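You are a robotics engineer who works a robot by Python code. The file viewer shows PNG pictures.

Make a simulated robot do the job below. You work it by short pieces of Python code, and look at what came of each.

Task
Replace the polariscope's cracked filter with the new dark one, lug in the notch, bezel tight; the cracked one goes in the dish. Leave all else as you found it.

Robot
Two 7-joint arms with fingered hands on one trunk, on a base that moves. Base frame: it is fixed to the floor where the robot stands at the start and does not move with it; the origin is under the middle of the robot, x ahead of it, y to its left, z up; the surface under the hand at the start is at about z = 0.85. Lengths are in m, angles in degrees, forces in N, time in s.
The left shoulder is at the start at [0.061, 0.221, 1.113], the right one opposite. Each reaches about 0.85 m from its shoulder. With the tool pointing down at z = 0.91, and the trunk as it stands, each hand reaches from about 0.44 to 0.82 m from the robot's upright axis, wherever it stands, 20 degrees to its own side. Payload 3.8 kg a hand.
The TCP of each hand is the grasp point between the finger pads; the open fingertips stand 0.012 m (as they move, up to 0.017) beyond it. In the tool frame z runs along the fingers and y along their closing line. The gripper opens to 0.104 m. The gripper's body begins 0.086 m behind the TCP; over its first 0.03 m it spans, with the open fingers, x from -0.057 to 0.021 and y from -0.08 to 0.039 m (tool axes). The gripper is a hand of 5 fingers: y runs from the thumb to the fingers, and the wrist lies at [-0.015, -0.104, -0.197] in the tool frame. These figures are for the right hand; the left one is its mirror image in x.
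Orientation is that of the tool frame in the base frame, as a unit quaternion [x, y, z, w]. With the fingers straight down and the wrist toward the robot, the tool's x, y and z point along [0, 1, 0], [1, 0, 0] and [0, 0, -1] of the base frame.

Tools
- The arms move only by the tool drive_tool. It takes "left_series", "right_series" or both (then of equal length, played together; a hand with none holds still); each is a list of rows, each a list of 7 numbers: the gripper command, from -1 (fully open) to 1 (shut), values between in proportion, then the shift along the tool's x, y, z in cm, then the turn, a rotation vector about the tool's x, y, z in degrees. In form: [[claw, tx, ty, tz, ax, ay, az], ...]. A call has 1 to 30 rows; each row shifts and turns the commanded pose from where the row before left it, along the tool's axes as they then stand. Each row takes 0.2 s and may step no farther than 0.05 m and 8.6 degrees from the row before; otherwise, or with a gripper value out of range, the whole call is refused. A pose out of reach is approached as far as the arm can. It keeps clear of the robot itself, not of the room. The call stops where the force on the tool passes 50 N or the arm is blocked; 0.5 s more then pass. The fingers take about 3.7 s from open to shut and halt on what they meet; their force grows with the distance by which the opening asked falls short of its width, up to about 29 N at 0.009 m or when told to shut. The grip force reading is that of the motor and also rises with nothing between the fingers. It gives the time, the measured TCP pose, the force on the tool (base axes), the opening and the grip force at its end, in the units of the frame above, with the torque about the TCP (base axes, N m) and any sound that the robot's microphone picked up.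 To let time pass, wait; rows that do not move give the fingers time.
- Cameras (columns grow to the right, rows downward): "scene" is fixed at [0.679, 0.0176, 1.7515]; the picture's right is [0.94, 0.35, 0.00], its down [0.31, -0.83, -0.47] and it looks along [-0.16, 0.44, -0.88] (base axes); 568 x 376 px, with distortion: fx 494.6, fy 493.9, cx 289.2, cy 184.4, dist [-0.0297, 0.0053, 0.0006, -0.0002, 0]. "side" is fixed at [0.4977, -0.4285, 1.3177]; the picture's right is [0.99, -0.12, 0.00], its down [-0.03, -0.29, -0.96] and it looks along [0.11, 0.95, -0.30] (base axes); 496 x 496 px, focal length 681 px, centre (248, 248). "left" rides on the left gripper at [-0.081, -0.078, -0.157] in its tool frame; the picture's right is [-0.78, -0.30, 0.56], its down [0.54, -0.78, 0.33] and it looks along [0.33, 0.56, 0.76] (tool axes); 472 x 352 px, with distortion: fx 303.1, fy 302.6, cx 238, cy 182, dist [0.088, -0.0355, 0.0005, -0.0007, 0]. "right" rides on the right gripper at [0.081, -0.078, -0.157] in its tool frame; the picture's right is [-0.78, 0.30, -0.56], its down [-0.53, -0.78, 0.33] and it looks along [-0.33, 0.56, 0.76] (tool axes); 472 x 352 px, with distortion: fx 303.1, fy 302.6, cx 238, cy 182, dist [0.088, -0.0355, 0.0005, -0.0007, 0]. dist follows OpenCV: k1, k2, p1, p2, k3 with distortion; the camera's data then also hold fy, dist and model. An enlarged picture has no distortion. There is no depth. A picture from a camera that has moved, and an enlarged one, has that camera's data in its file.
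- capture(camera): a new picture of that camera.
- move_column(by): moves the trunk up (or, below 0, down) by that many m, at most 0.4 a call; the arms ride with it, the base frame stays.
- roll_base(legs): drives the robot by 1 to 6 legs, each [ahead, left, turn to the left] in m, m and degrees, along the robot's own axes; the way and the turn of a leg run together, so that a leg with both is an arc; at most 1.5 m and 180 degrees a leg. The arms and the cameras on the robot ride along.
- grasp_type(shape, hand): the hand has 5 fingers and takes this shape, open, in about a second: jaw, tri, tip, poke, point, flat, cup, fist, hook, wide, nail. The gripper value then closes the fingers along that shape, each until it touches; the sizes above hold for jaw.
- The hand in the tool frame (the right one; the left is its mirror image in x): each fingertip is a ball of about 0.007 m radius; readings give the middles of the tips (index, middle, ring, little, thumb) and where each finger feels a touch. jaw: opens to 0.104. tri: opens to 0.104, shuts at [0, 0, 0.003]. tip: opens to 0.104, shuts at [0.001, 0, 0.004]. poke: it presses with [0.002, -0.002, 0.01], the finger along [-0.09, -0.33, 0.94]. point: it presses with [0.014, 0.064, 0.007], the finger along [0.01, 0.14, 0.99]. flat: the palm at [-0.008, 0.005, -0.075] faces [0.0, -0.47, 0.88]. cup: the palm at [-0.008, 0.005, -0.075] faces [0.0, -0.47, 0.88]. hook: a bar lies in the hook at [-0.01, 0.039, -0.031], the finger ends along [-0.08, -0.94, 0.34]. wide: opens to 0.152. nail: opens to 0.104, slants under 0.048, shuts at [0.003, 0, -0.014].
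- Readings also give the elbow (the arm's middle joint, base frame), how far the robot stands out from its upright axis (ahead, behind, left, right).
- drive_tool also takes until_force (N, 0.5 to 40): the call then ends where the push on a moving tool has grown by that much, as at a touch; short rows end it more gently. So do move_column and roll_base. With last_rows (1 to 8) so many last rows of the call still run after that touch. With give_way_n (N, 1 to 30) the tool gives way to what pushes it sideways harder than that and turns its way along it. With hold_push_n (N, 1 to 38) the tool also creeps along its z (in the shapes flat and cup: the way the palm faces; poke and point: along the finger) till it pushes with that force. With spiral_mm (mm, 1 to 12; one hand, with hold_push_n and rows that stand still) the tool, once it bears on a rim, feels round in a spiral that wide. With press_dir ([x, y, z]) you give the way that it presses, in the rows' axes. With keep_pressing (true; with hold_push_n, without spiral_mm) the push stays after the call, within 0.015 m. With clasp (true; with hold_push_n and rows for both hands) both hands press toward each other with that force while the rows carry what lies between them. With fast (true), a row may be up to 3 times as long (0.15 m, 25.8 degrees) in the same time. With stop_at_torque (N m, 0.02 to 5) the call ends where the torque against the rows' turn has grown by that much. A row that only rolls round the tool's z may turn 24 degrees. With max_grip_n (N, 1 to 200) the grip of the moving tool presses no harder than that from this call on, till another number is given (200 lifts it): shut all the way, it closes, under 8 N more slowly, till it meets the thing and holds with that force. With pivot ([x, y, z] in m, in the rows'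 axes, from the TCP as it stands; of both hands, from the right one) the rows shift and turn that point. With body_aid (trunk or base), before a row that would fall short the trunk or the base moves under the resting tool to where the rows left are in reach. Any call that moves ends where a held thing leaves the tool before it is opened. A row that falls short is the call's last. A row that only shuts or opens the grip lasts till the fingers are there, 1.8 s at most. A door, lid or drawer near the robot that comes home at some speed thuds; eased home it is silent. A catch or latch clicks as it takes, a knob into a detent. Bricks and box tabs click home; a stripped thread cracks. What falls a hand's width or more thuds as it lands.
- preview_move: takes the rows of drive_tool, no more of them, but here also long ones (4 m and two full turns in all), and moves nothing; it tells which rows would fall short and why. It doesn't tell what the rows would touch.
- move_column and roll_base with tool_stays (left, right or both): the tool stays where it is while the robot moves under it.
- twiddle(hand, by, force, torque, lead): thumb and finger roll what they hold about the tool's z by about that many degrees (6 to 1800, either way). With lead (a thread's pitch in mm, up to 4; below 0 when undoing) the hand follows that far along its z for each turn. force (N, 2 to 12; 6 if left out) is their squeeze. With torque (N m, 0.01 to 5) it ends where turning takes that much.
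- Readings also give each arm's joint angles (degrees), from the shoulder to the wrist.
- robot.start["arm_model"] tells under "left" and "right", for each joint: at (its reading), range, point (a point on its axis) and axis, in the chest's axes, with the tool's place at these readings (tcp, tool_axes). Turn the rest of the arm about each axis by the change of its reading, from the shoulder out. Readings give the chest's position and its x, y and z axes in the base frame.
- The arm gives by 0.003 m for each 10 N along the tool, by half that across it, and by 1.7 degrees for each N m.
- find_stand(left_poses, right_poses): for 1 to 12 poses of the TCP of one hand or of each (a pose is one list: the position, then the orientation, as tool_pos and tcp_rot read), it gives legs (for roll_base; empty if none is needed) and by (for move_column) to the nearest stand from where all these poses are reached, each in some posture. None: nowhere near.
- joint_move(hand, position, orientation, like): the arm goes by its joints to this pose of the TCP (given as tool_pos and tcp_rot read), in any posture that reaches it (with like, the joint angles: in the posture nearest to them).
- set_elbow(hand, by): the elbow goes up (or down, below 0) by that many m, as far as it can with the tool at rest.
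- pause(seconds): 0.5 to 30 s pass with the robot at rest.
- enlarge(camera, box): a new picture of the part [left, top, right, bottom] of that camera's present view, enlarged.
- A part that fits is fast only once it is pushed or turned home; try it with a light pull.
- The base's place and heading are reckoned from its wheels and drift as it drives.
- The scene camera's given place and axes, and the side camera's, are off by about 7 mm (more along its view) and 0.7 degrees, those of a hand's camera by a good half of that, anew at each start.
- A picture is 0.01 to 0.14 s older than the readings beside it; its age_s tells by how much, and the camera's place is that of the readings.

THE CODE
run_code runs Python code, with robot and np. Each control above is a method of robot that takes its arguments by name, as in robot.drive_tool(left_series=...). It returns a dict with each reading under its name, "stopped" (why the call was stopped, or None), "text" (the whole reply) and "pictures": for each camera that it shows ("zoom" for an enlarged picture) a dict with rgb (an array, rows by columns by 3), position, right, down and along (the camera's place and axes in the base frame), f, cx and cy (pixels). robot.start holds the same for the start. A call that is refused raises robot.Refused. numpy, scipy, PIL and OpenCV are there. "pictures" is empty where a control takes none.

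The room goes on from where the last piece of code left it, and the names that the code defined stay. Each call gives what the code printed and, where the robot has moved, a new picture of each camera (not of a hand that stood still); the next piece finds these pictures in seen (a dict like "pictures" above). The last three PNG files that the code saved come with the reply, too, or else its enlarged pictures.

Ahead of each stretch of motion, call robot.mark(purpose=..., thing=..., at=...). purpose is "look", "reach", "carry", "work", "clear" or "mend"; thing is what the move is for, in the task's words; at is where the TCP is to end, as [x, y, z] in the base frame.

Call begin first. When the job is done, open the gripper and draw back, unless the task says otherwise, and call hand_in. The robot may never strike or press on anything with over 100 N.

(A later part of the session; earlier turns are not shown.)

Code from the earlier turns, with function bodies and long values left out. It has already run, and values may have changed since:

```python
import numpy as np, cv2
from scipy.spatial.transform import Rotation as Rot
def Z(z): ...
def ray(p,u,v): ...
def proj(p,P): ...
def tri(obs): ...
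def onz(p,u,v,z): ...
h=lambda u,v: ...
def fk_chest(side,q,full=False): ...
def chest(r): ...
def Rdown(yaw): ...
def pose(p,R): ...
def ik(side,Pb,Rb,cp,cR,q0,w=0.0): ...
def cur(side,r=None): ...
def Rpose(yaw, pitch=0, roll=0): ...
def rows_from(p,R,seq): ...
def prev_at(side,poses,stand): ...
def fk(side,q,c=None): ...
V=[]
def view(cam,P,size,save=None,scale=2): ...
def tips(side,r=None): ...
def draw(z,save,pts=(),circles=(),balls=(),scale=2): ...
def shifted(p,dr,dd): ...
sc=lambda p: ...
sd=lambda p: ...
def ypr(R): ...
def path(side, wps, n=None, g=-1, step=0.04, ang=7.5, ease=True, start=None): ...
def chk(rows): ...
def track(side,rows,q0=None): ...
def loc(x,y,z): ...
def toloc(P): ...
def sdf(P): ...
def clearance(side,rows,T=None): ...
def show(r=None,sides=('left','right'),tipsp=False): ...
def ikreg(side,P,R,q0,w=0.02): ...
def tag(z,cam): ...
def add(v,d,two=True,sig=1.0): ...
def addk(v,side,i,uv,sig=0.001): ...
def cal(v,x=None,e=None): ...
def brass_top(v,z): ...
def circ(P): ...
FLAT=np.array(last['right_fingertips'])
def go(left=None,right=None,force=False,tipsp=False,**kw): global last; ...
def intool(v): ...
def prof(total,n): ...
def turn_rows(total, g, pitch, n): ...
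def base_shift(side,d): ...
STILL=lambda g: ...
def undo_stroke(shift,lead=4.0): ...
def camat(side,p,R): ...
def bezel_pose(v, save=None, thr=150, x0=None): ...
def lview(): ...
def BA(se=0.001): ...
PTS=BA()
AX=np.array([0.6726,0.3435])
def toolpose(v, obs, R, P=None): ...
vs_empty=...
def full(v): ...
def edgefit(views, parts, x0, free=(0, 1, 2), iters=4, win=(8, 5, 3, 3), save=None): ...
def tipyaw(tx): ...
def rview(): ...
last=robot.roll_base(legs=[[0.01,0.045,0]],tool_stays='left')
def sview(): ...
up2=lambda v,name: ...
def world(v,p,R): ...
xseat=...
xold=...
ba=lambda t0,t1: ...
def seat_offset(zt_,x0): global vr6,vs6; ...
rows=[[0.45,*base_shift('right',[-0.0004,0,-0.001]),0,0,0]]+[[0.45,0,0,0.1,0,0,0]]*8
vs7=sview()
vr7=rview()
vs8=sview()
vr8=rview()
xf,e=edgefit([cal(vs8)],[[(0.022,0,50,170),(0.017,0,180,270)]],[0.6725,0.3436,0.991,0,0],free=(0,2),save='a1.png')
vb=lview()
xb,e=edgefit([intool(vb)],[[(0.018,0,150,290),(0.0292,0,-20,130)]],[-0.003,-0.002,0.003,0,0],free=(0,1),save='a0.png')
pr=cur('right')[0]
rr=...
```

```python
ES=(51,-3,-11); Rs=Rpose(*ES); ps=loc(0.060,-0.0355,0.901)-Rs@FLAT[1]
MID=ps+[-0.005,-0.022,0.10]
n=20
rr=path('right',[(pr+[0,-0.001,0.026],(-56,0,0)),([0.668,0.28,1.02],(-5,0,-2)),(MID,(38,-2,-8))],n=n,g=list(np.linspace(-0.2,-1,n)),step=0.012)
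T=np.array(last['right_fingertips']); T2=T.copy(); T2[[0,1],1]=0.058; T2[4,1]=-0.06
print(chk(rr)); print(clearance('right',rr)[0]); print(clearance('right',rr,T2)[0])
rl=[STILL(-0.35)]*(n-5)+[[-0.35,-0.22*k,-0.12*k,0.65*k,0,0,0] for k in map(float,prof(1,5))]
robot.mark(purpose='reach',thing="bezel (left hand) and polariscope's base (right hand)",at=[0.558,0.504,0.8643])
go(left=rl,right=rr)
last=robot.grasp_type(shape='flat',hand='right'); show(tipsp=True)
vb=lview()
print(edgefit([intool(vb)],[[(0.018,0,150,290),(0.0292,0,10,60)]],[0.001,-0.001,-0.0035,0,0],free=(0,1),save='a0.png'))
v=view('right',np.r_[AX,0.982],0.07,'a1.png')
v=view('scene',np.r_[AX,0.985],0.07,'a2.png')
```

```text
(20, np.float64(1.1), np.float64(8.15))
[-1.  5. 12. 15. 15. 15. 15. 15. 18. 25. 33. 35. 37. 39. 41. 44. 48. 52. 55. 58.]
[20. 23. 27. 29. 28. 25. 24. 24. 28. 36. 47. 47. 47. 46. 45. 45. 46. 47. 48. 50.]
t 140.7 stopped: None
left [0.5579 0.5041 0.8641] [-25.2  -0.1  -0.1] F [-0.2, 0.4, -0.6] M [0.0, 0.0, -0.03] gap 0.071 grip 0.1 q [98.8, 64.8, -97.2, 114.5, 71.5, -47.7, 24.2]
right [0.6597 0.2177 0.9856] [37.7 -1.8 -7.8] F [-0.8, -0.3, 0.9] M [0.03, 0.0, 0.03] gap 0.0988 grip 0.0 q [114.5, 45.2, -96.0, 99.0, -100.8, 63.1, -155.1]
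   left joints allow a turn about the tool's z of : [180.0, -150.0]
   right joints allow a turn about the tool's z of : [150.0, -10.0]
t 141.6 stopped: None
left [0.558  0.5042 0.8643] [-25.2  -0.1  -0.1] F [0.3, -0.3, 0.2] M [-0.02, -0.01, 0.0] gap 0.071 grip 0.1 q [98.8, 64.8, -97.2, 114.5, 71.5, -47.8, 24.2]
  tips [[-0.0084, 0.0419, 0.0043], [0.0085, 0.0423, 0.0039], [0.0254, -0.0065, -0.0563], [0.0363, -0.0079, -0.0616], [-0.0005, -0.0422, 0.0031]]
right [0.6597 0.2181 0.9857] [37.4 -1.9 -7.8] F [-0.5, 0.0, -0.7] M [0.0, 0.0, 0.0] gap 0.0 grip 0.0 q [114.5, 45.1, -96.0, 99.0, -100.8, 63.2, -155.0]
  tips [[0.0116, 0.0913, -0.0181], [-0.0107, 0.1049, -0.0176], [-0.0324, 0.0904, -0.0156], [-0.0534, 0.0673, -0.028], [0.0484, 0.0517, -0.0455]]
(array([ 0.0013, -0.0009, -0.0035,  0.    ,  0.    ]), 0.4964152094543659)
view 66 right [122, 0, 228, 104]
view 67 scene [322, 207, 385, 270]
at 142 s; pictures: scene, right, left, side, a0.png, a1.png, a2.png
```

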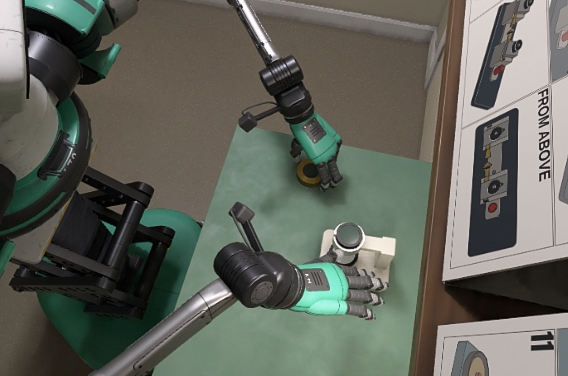

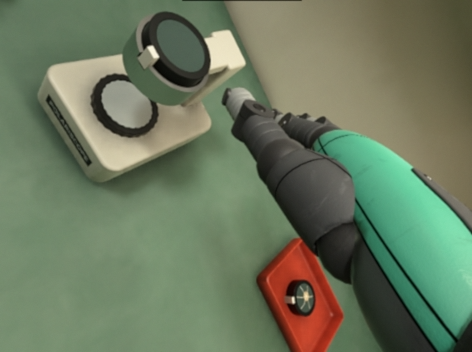

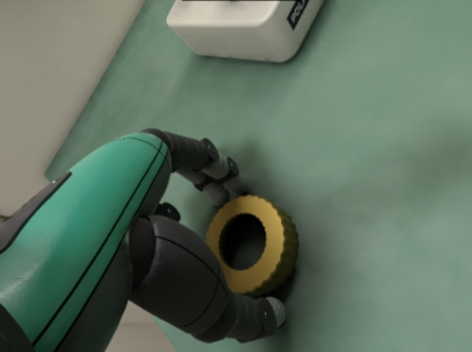

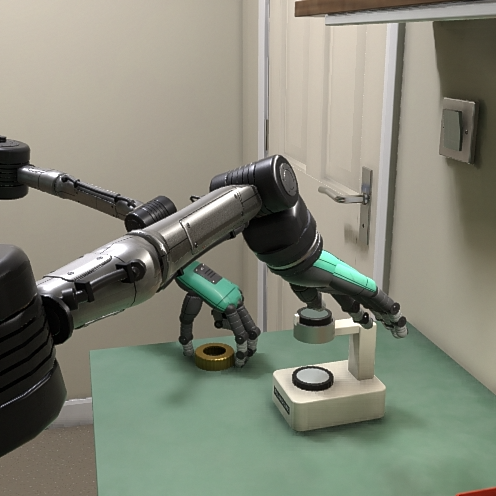

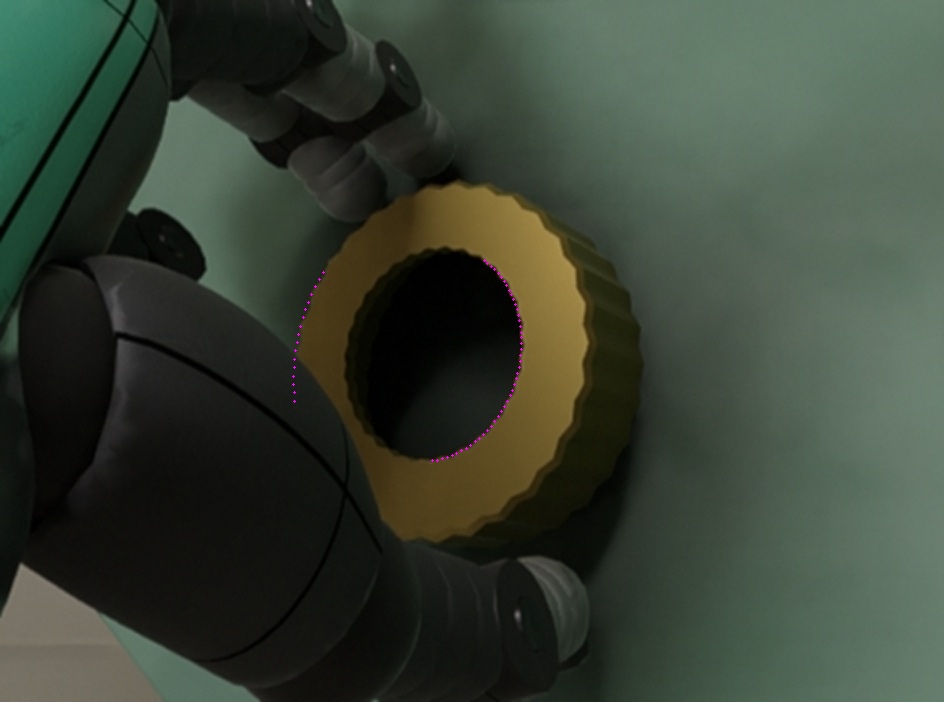

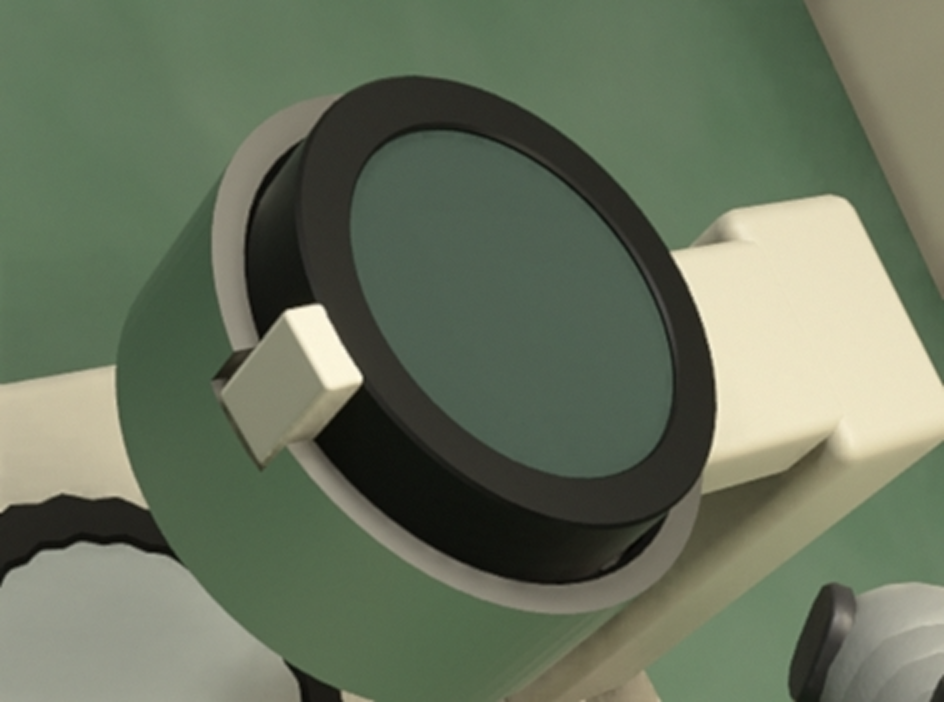

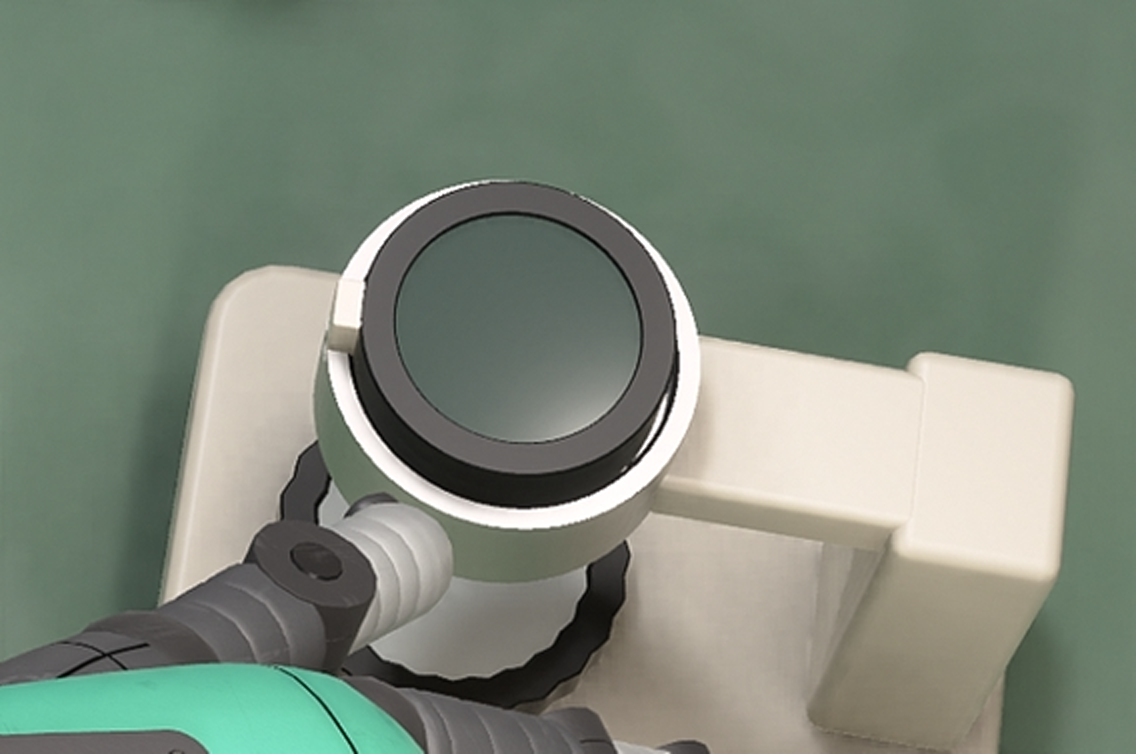

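```python
OD=np.array([0.0013,0,0])
ps2=ps+OD
n=12
rr=path('right',[(ps2+[0.002,-0.024,0.04],(48,-3,-10)),(ps2+[0.001,-0.008,0.013],ES),(ps2+[0,0,0.003],ES)],n=n,step=0.01)
print(chk(rr)); print(clearance('right',rr,FLAT))
rl=[[0.2,0,-0.03,0,0,0,0]]+[STILL(0.2)]*(n-1)
go(left=rl,right=rr,max_grip_n=12,tipsp=True)
print(toloc(tips('right')-OD))
p,R=cur('right'); dn=R.T@np.array([0,0,-1.])
robot.mark(purpose='work',thing="polariscope's base, steadied",at=[float(x) for x in ps2-[0,0,0.006]])
rows=[[-1,*map(float,dn*0.2),0,0,0]]*2+[[-1,0,0,0,0,0,0]]*4
last=robot.drive_tool(right_series=rows,hold_push_n=10,keep_pressing=True,press_dir=[float(x) for x in dn]); show(tipsp=True)
print(toloc(tips('right')-OD))
vb=lview()
print(edgefit([intool(vb)],[[(0.018,0,150,290),(0.0292,0,25,60)]],[0.001,-0.001,-0.0035,0,0],free=(0,1),save='a0.png'))
v=view('side',np.r_[AX,0.94],0.2); draw(cal(v),'a1.png',pts=[PTS[k] for k in ('L1','L2','L3','L4')])
v=view('side',cur('left')[0],0.1,'a2.png')
```

```text
(12, np.float64(1.03), np.float64(1.82))
[[26. 20. 16. 15. 14. 14. 14. 11. 10. 14. 15. 16.]
 [98. 90. 81. 72. 62. 53. 44. 34. 24. 17. 12. 10.]
 [48. 43. 39. 36. 35. 33. 32. 28. 23. 19. 16. 12.]
 [49. 44. 39. 36. 33. 31. 31. 28. 25. 25. 27. 29.]
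 [99. 91. 82. 71. 61. 50. 40. 30. 21. 14.  8.  4.]]
t 144.4 stopped: None
left [0.5562 0.5036 0.8633] [-25.2  -0.2  -0.1] F [0.0, 0.1, -0.2] M [0.0, 0.0, -0.01] gap 0.0525 grip 12.6 q [98.7, 64.9, -97.2, 114.6, 71.4, -47.8, 24.3]
  tips [[-0.0092, 0.0329, 0.0038], [0.0086, 0.0332, 0.0037], [0.0268, -0.0043, -0.0647], [0.0371, -0.0057, -0.0699], [-0.0001, -0.0355, 0.0026]]
right [0.6659 0.2397 0.8882] [ 51.3  -3.3 -10.8] F [-0.1, -0.4, 0.1] M [-0.02, -0.03, -0.02] gap 0.0 grip 0.1 q [105.5, 41.7, -100.5, 95.7, -104.4, 51.3, -167.6]
  tips [[0.0117, 0.0939, -0.0207], [-0.0105, 0.1072, -0.0196], [-0.0335, 0.0966, -0.0224], [-0.0545, 0.0764, -0.0358], [0.0407, 0.0575, -0.0469]]
   left_touch : [[-0.0075, 0.0284, 0.004], [0.0072, 0.0276, 0.0035], None, None, [0.0003, -0.03, 0.0027]]
   left joints allow a turn about the tool's z of : [180.0, -150.0]
   right joints allow a turn about the tool's z of : [170.0, 0.0]
[[ 0.0351 -0.0267  0.9009]
 [ 0.0598 -0.0344  0.9032]
 [ 0.0667 -0.0577  0.9109]
 [ 0.0643 -0.0839  0.9291]
 [-0.0133 -0.0249  0.9233]]
t 146.1 stopped: None
left [0.556  0.5035 0.8634] [-25.2  -0.1  -0.1] F [0.1, -0.1, -0.6] M [-0.04, -0.03, -0.06] gap 0.0525 grip 12.2 q [98.7, 64.9, -97.2, 114.6, 71.4, -47.7, 24.3]
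  tips [[-0.0092, 0.0329, 0.0038], [0.0086, 0.0332, 0.0037], [0.0268, -0.0043, -0.0647], [0.0371, -0.0057, -0.0699], [-0.0001, -0.0355, 0.0026]]
right [0.6655 0.2406 0.8774] [ 51.4  -2.1 -11.2] F [0.0, -1.4, 4.6] M [0.41, -0.27, 0.0] gap 0.0959 grip 0.0 q [104.3, 42.0, -100.9, 96.2, -106.8, 49.2, -166.3]
  tips [[0.0128, 0.0978, -0.0288], [-0.0112, 0.1093, -0.0236], [-0.0335, 0.0966, -0.0224], [-0.0545, 0.0764, -0.0358], [0.0407, 0.0575, -0.0469]]
   left_mean force : [-0.16, -0.39, 0.07]
   left_touch : [[-0.0066, 0.0276, 0.0048], [0.0064, 0.0278, 0.0041], None, None, [0.0003, -0.0302, 0.0029]]
   right_mean force : [-1.05, -1.45, 6.25]
   right_still pressing with : 10
   right_touch : [[0.0138, 0.0984, -0.023], [-0.0099, 0.1087, -0.0189], None, None, None]
   right joints allow a turn about the tool's z of : [170.0, 0.0]
[[ 0.0358 -0.021   0.8996]
 [ 0.0607 -0.0318  0.8988]
 [ 0.0659 -0.0567  0.9024]
 [ 0.0631 -0.0831  0.9203]
 [-0.0145 -0.0242  0.9134]]
(array([ 0.0017, -0.0007, -0.0035,  0.    ,  0.    ]), 0.4893421565171128)
view 68 side [236, 269, 393, 427]
view 69 side [173, 311, 256, 393]
at 146 s; pictures: scene, right, left, side, a0.png, a1.png, a2.png
```

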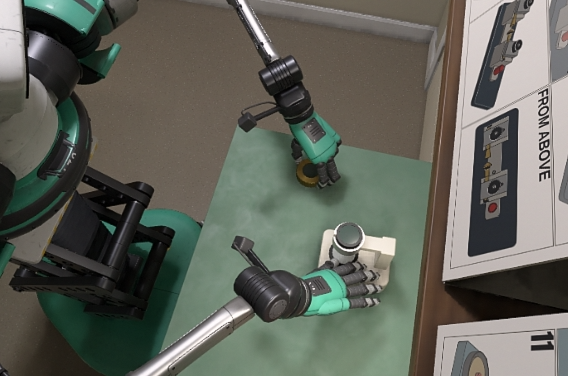

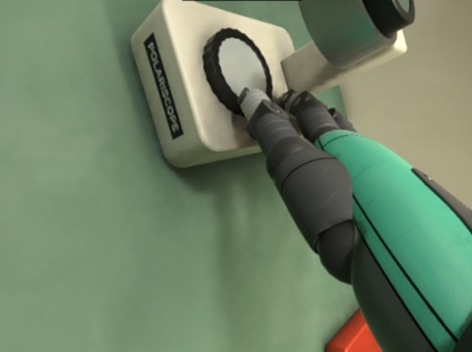

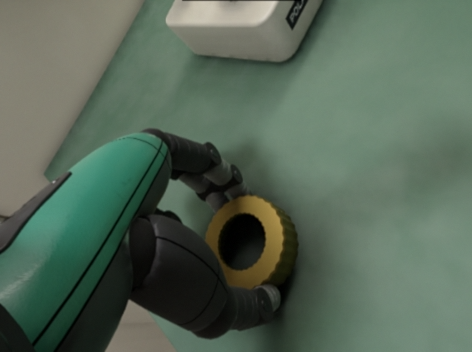

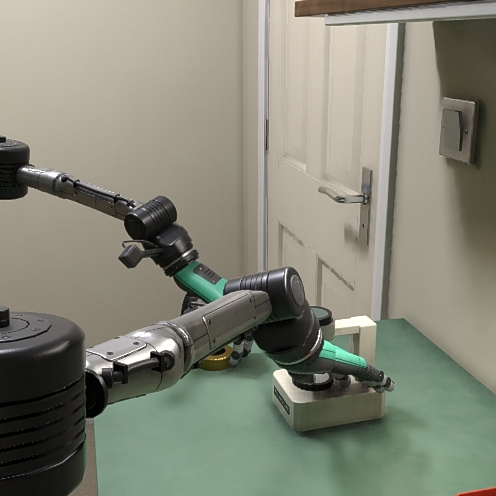

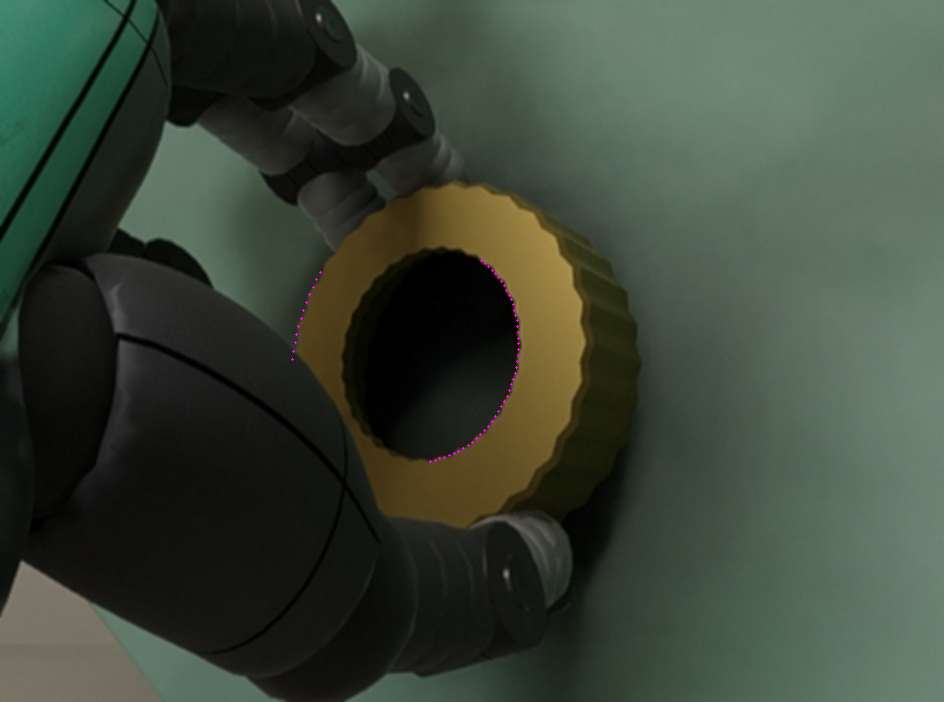

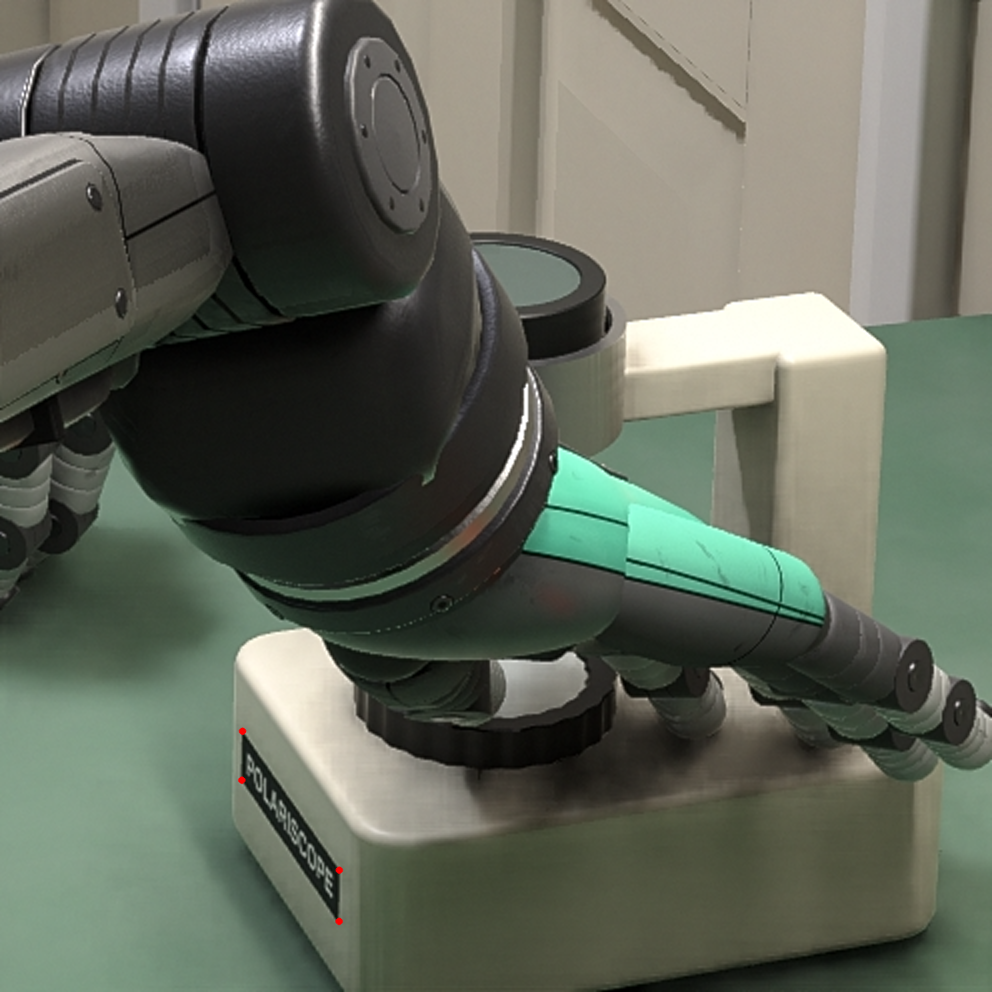

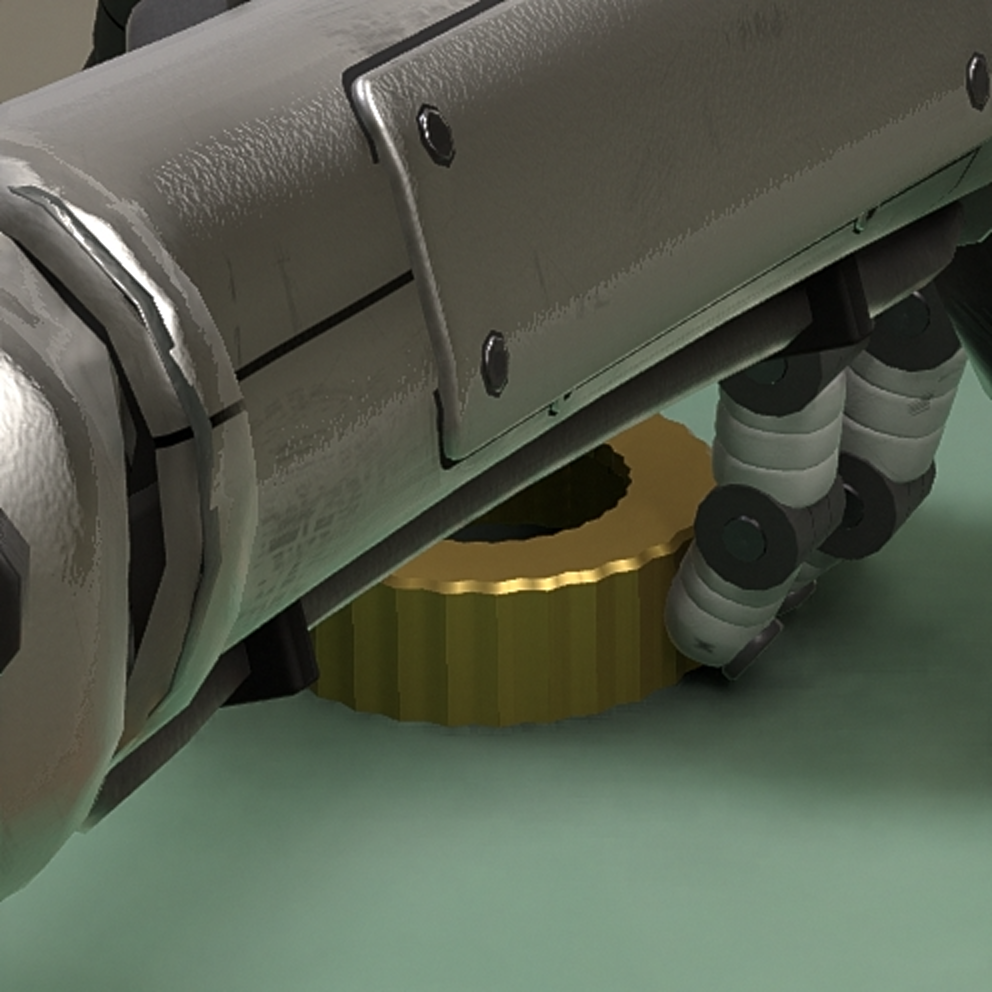

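```python
pl=cur('left')[0]
GB2=np.r_[AX,0.994]+OD+np.array([0,0.001,0])
rl=path('left',[(pl+[0.005,-0.006,0.04],(-17,0,0)),([0.63,0.42,1.015],(35,0,0)),(GB2+[-0.004,0.008,0.028],(68,0,0)),(GB2+[0,0,0.017],(74,0,0))],n=22,g=0.2,step=0.018)
ys=(74,40,0,-40,-80,-90,-94)
ex=rows_from(GB2+[0,0,0.017],Rdown(74),[(0.2,GB2,Rdown(y)) for y in ys])
print(chk(rl)); print(robot.preview_move(left_series=rl+ex)['text'].split('\n')[0])
p,R=cur('left'); a=np.linspace(0,6.28,24); ring=np.c_[0.03*np.cos(a),0.03*np.sin(a),0*a+0.0145]; o=[]
for r in rl:
    p=p+R@np.array(r[1:4])/100; R=R@Rot.from_rotvec(np.radians(r[4:])).as_matrix(); o.append(sdf(p+ring@R.T).min())
print((np.array(o)*1000).round(0))
robot.mark(purpose='carry',thing="bezel, onto the polariscope",at=[float(x) for x in GB2])
go(left=rl,tipsp=True); print(last['right_contact_force'],toloc(tips('right')-OD))
vb=lview(); vs9=sview()
print(edgefit([intool(vb)],[[(0.018,0,150,290),(0.0292,0,25,60)]],[0.001,-0.001,-0.0035,0,0],free=(0,1),save='a0.png'))
up2(vs9,'a1.png'); vr9=view('right',np.r_[AX,0.97],0.13,'a2.png')
```

```text
(22, np.float64(1.78), np.float64(6.04))
every row is in reach
[109. 108. 106. 103.  99.  95.  92.  90.  90.  81.  69.  55.  43.  30.  18.  10.  12.  13.  13.  13.  10.   2.]
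t 151.0 stopped: None
left [0.6736 0.3451 1.0134] [74.   0.  -0.1] F [0.1, 0.3, -1.8] M [-0.04, 0.01, -0.01] gap 0.0518 grip 11.9 q [111.5, -8.6, -91.5, 42.4, 65.1, -111.6, 109.6]
  tips [[-0.0092, 0.0329, 0.0038], [0.0086, 0.0332, 0.0037], [0.0268, -0.0043, -0.0647], [0.0371, -0.0057, -0.0699], [-0.0001, -0.0355, 0.0026]]
   left_touch : [[-0.0065, 0.0286, 0.0037], [0.0078, 0.0275, 0.0045], None, None, [0.0002, -0.0302, 0.0026]]
   right_still pressing with : 10
   right_touch : [[0.0127, 0.0958, -0.0186], [-0.0096, 0.1065, -0.0153], None, None, None]
   left joints allow a turn about the tool's z of : [170.0, -10.0]
[-0.5, 0.3, 10.4] [[ 0.0357 -0.0214  0.8987]
 [ 0.0591 -0.0329  0.8979]
 [ 0.0663 -0.0544  0.906 ]
 [ 0.0634 -0.0811  0.9235]
 [-0.0143 -0.0224  0.916 ]]
(array([ 0.0017, -0.0004, -0.0035,  0.    ,  0.    ]), 0.46609014541389393)
view 70 right [208, 0, 472, 137]
at 151 s; pictures: scene, left, side, a0.png, a1.png, a2.png
```

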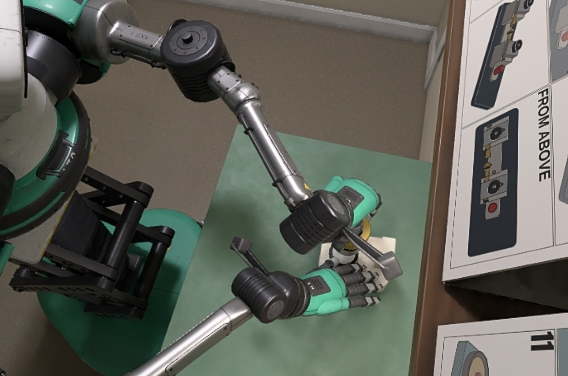

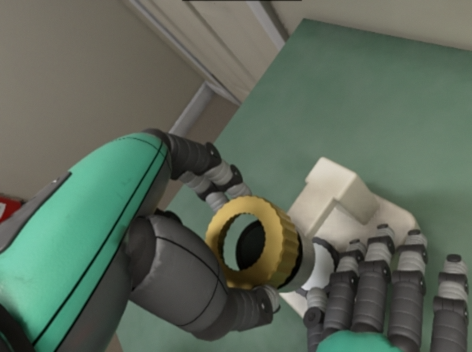

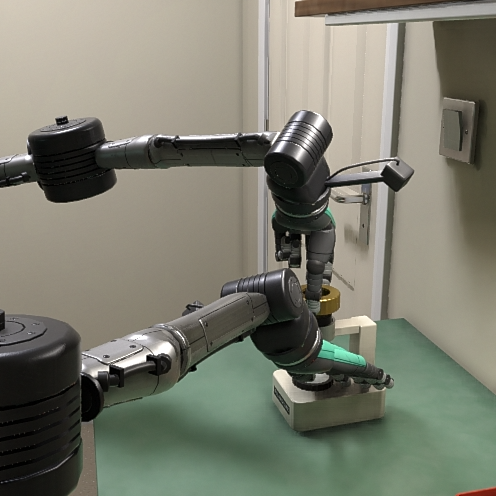

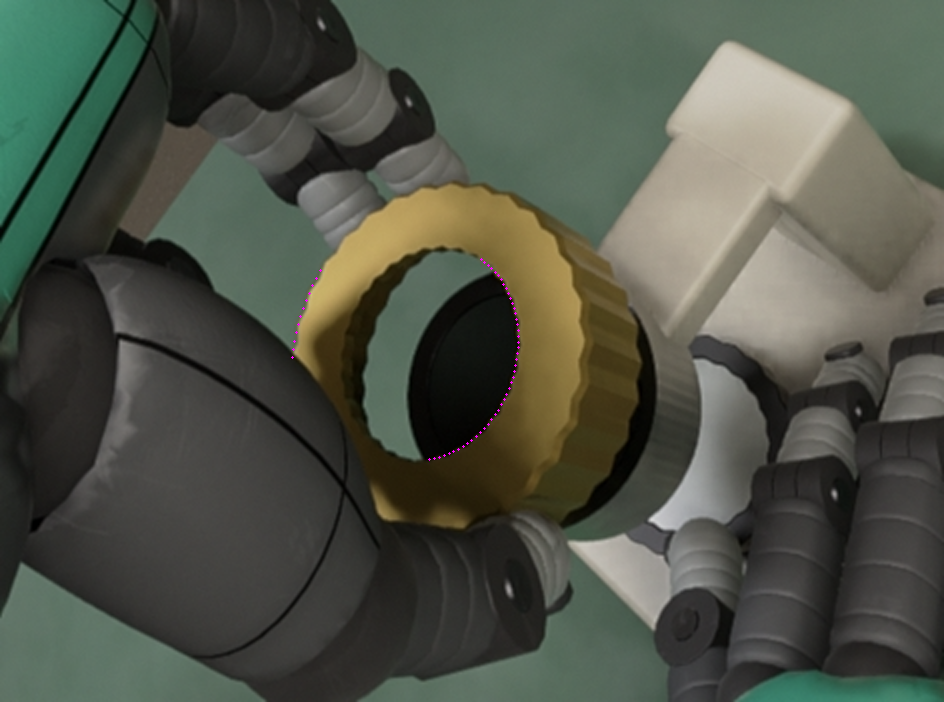

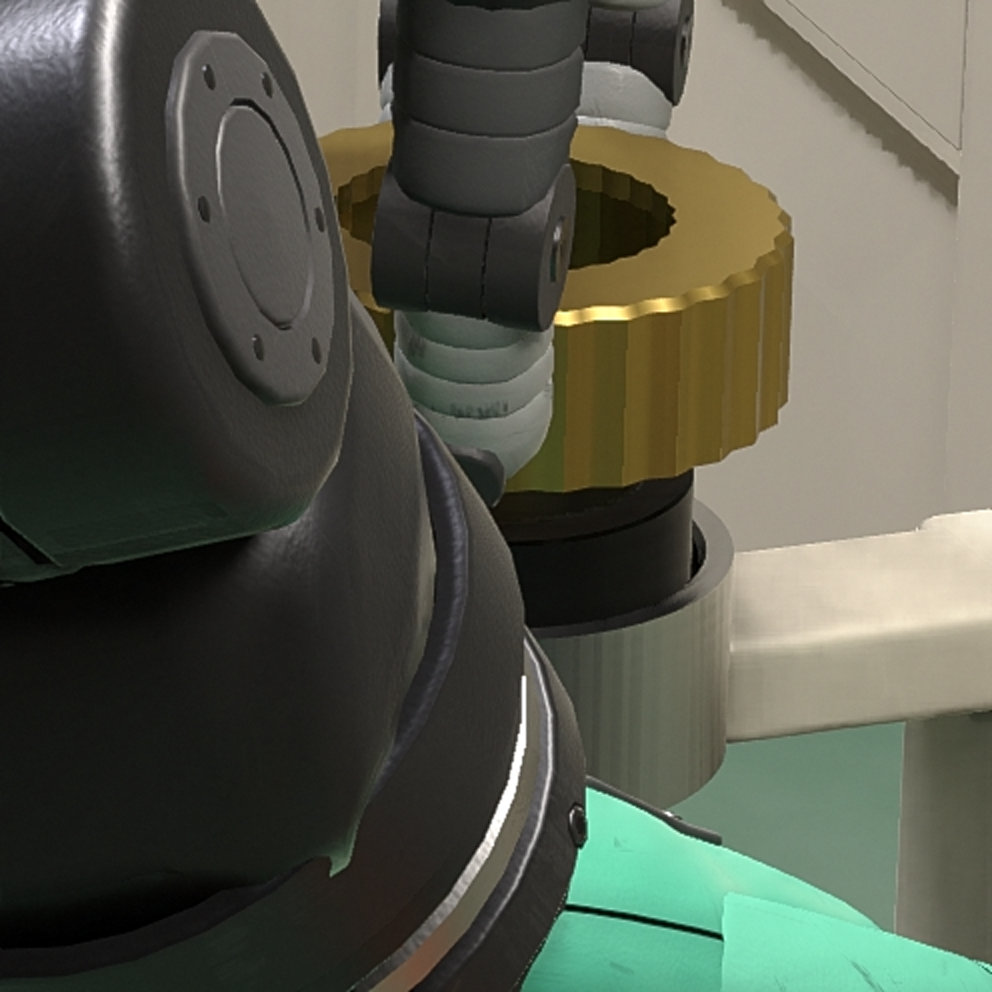

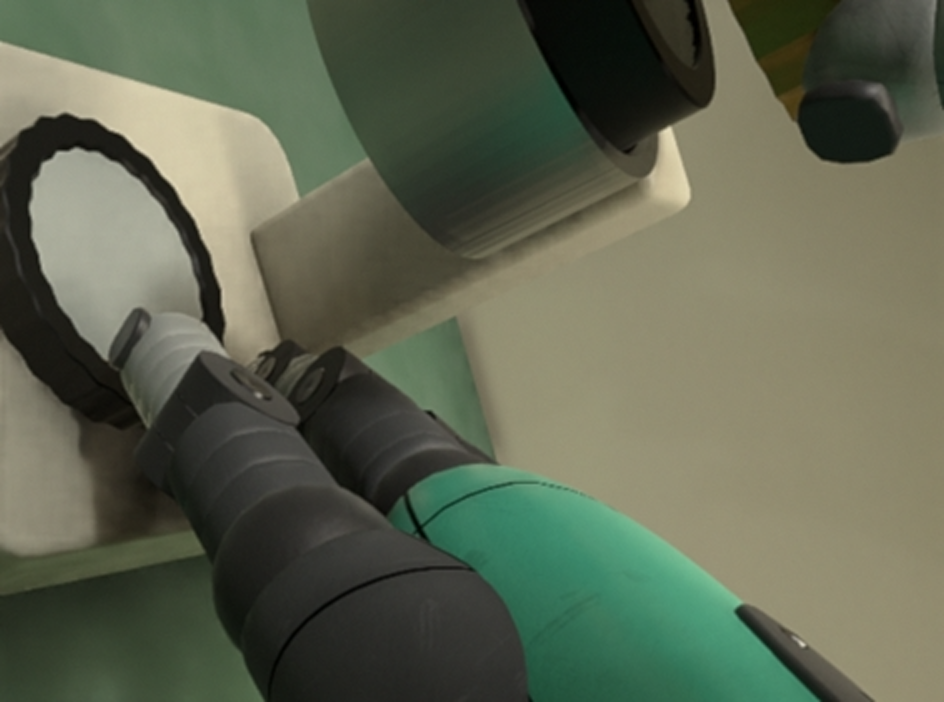

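```python
# neck's lower edge from the side camera
xnb,e=edgefit([cal(vs_empty)],[[(0.026,0,190,340)]],[xseat[0],xseat[1],0.96,0,0],free=(2,)); print('neck bottom',xnb,e)
xfil,e=edgefit([cal(V[67]),cal(vs8)],[[(0.022,0,0,150),(0.017,0,170,350)],[(0.022,0,50,170),(0.017,0,180,270)]],[*AX,0.991,0,0]); print('filter',xfil,e)
def bezel_offset(vb,vs_,ztcp,zb0,yaw,save=True,filt=True):
    Rl=Rdown(yaw)
    xt,e=edgefit([intool(vb)],[[(0.026,0,180,265)]],[0.0015,0,ztcp-xnb[2],0,0],free=(0,1),save='a0.png' if save else None); print('neck in tool',xt,e)
    pt=xnb[:3]-Rl@xt[:3]; print('tool',pt)
    if filt:
        xt2,e=edgefit([intool(vb)],[[(0.022,0,-15,95)]],[0.0015,0,ztcp-xfil[2],0,0],free=(0,1)); pt2=xfil[:3]-Rl@xt2[:3]; print('tool by filter',pt2,e); pt=(pt+pt2)/2
    w=world(vb,pt,Rl); ba=lambda t0,t1:(yaw+90-t1,yaw+90-t0)
    parts=[[(0.0292,0,0,50),(0.0297,-0.018,280,345)],[(0.018,0,*ba(150,290)),(0.0292,0,*ba(25,60))]]
    x,e=edgefit([cal(vs_),w],parts,[pt[0]-0.001,pt[1],zb0,0,0],save='a1.png' if save else None); print('bezel',x,e,'offset',(x-xseat)[:3]*1000)
    x2,e=edgefit([cal(vs_),w],parts,x,free=(0,1,2,3,4)); print(' tilt',x2[:3],np.degrees(x2[3:]),e)
    return x
print('reference'); bezel_offset(V[25],V[26],0.9925,0.9946,95.3,save=False,filt=False)
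print('now'); xb=bezel_offset(vb,vs9,1.0125,1.016,74.0)
```

```text
neck bottom [0.6723 0.3437 0.9602 0.     0.    ] 0.24817600151434704
filter [0.6719 0.3436 0.9908 0.     0.    ] 0.498093563868823
reference
neck in tool [ 0.0019 -0.0004  0.0323  0.      0.    ] 0.28850994439012806
tool [0.6741 0.3442 0.9925]
bezel [0.6721 0.3447 0.9941 0.     0.    ] 0.7359817330250041 offset [-0.2315  1.0093 11.8882]
 tilt [0.6719 0.3451 0.9935] [ 1.4531 -1.9201] 0.7414008361698614
now
neck in tool [ 0.0012 -0.0022  0.0523  0.      0.    ] 0.030118843201292156
tool [0.6741 0.3455 1.0125]
tool by filter [0.6736 0.346  1.0125] 0.007762252695726286
bezel [0.6733 0.3449 1.0178 0.     0.    ] 1.1178907163347025 offset [ 0.9807  1.1839 35.6184]
 tilt [0.6729 0.3455 1.0167] [ 0.3676 -2.8072] 0.5035825481075454
at 151 s; pictures: a0.png, a1.png
```

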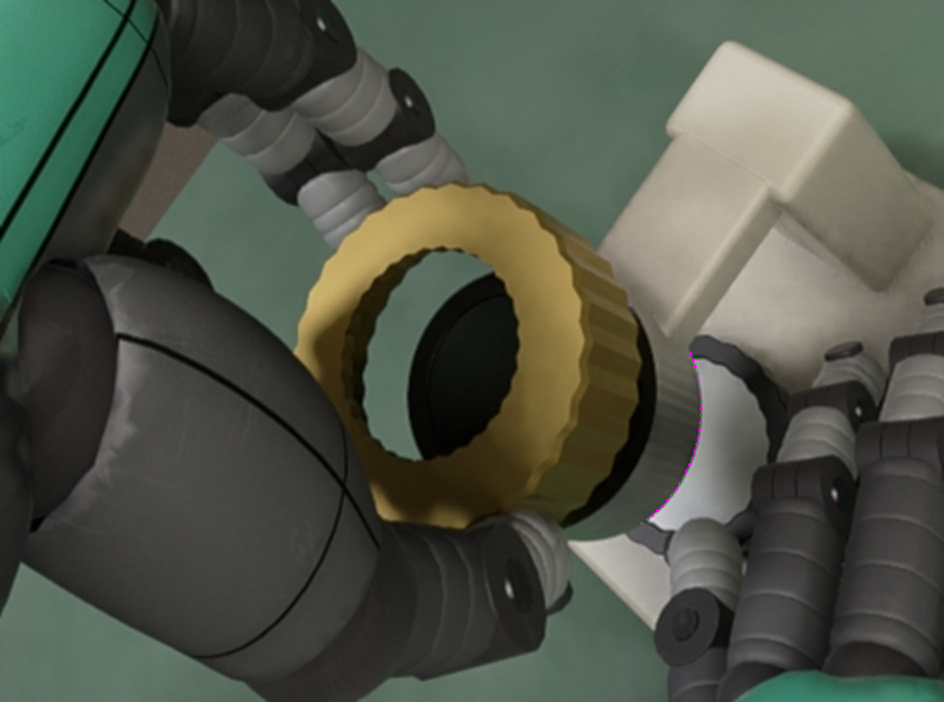

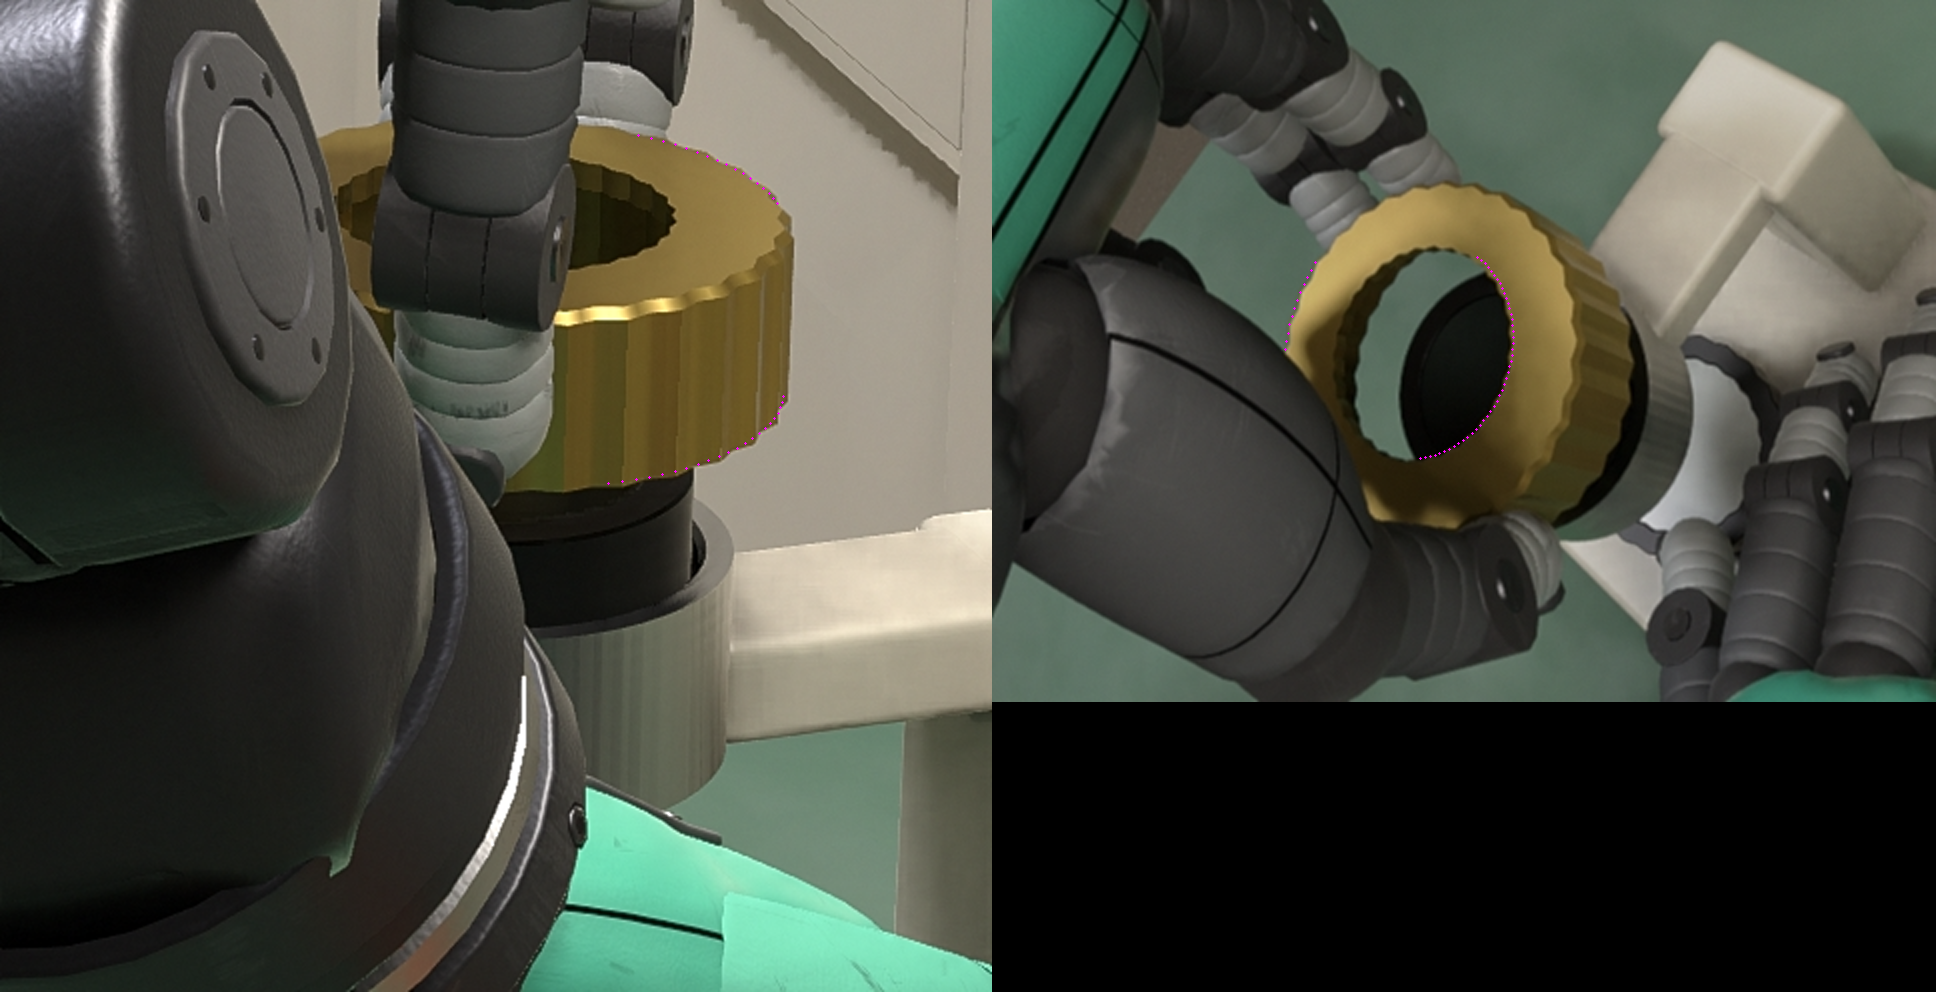

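```python
rows=[[0.2,*base_shift('left',d),0,0,0] for d in ([-0.0006,-0.0004,-0.002],[-0.0004,-0.0002,-0.003],[0,0,-0.003],[0,0,-0.0025],[0,0,-0.0025],[0,0,-0.0025])]
go(left=rows,until_force=2.5,tipsp=True)
vb=lview(); vs9=sview(); zt_=cur('left')[0][2]
xb=bezel_offset(vb,vs9,0.998,1.002,74.0,filt=False)
vr9=view('right',np.r_[AX,0.97],0.13,'a2.png')
```

```text
t 153.4 stopped: None
left [0.6738 0.3441 0.9974] [74.1  0.1 -0.1] F [0.0, 0.3, -0.9] M [-0.01, -0.01, 0.01] gap 0.0519 grip 12.2 q [109.8, -8.0, -91.7, 44.0, 64.5, -111.0, 111.2]
  tips [[-0.0092, 0.0329, 0.0038], [0.0086, 0.0332, 0.0037], [0.0268, -0.0043, -0.0647], [0.0371, -0.0057, -0.0699], [0.0007, -0.0352, 0.0023]]
   left_touch : [[-0.0077, 0.0281, 0.0043], [0.0068, 0.0279, 0.0044], None, None, [0.0005, -0.0298, 0.0026]]
   right_still pressing with : 10
   right_touch : [[0.0131, 0.0959, -0.0197], [-0.0098, 0.1069, -0.0164], None, None, None]
   left joints allow a turn about the tool's z of : [170.0, -10.0]
neck in tool [ 0.0013 -0.0004  0.0378  0.      0.    ] 0.005501567664022365
tool [0.6737 0.3437 0.998 ]
bezel [0.6723 0.3436 1.0017 0.     0.    ] 0.7779742950915041 offset [-0.0072 -0.0713 19.4769]
 tilt [0.672  0.344  1.0009] [ 0.5591 -1.8292] 0.5014415040406779
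view 71 right [209, 0, 472, 136]
at 153 s; pictures: scene, left, side, a0.png, a1.png, a2.png
```

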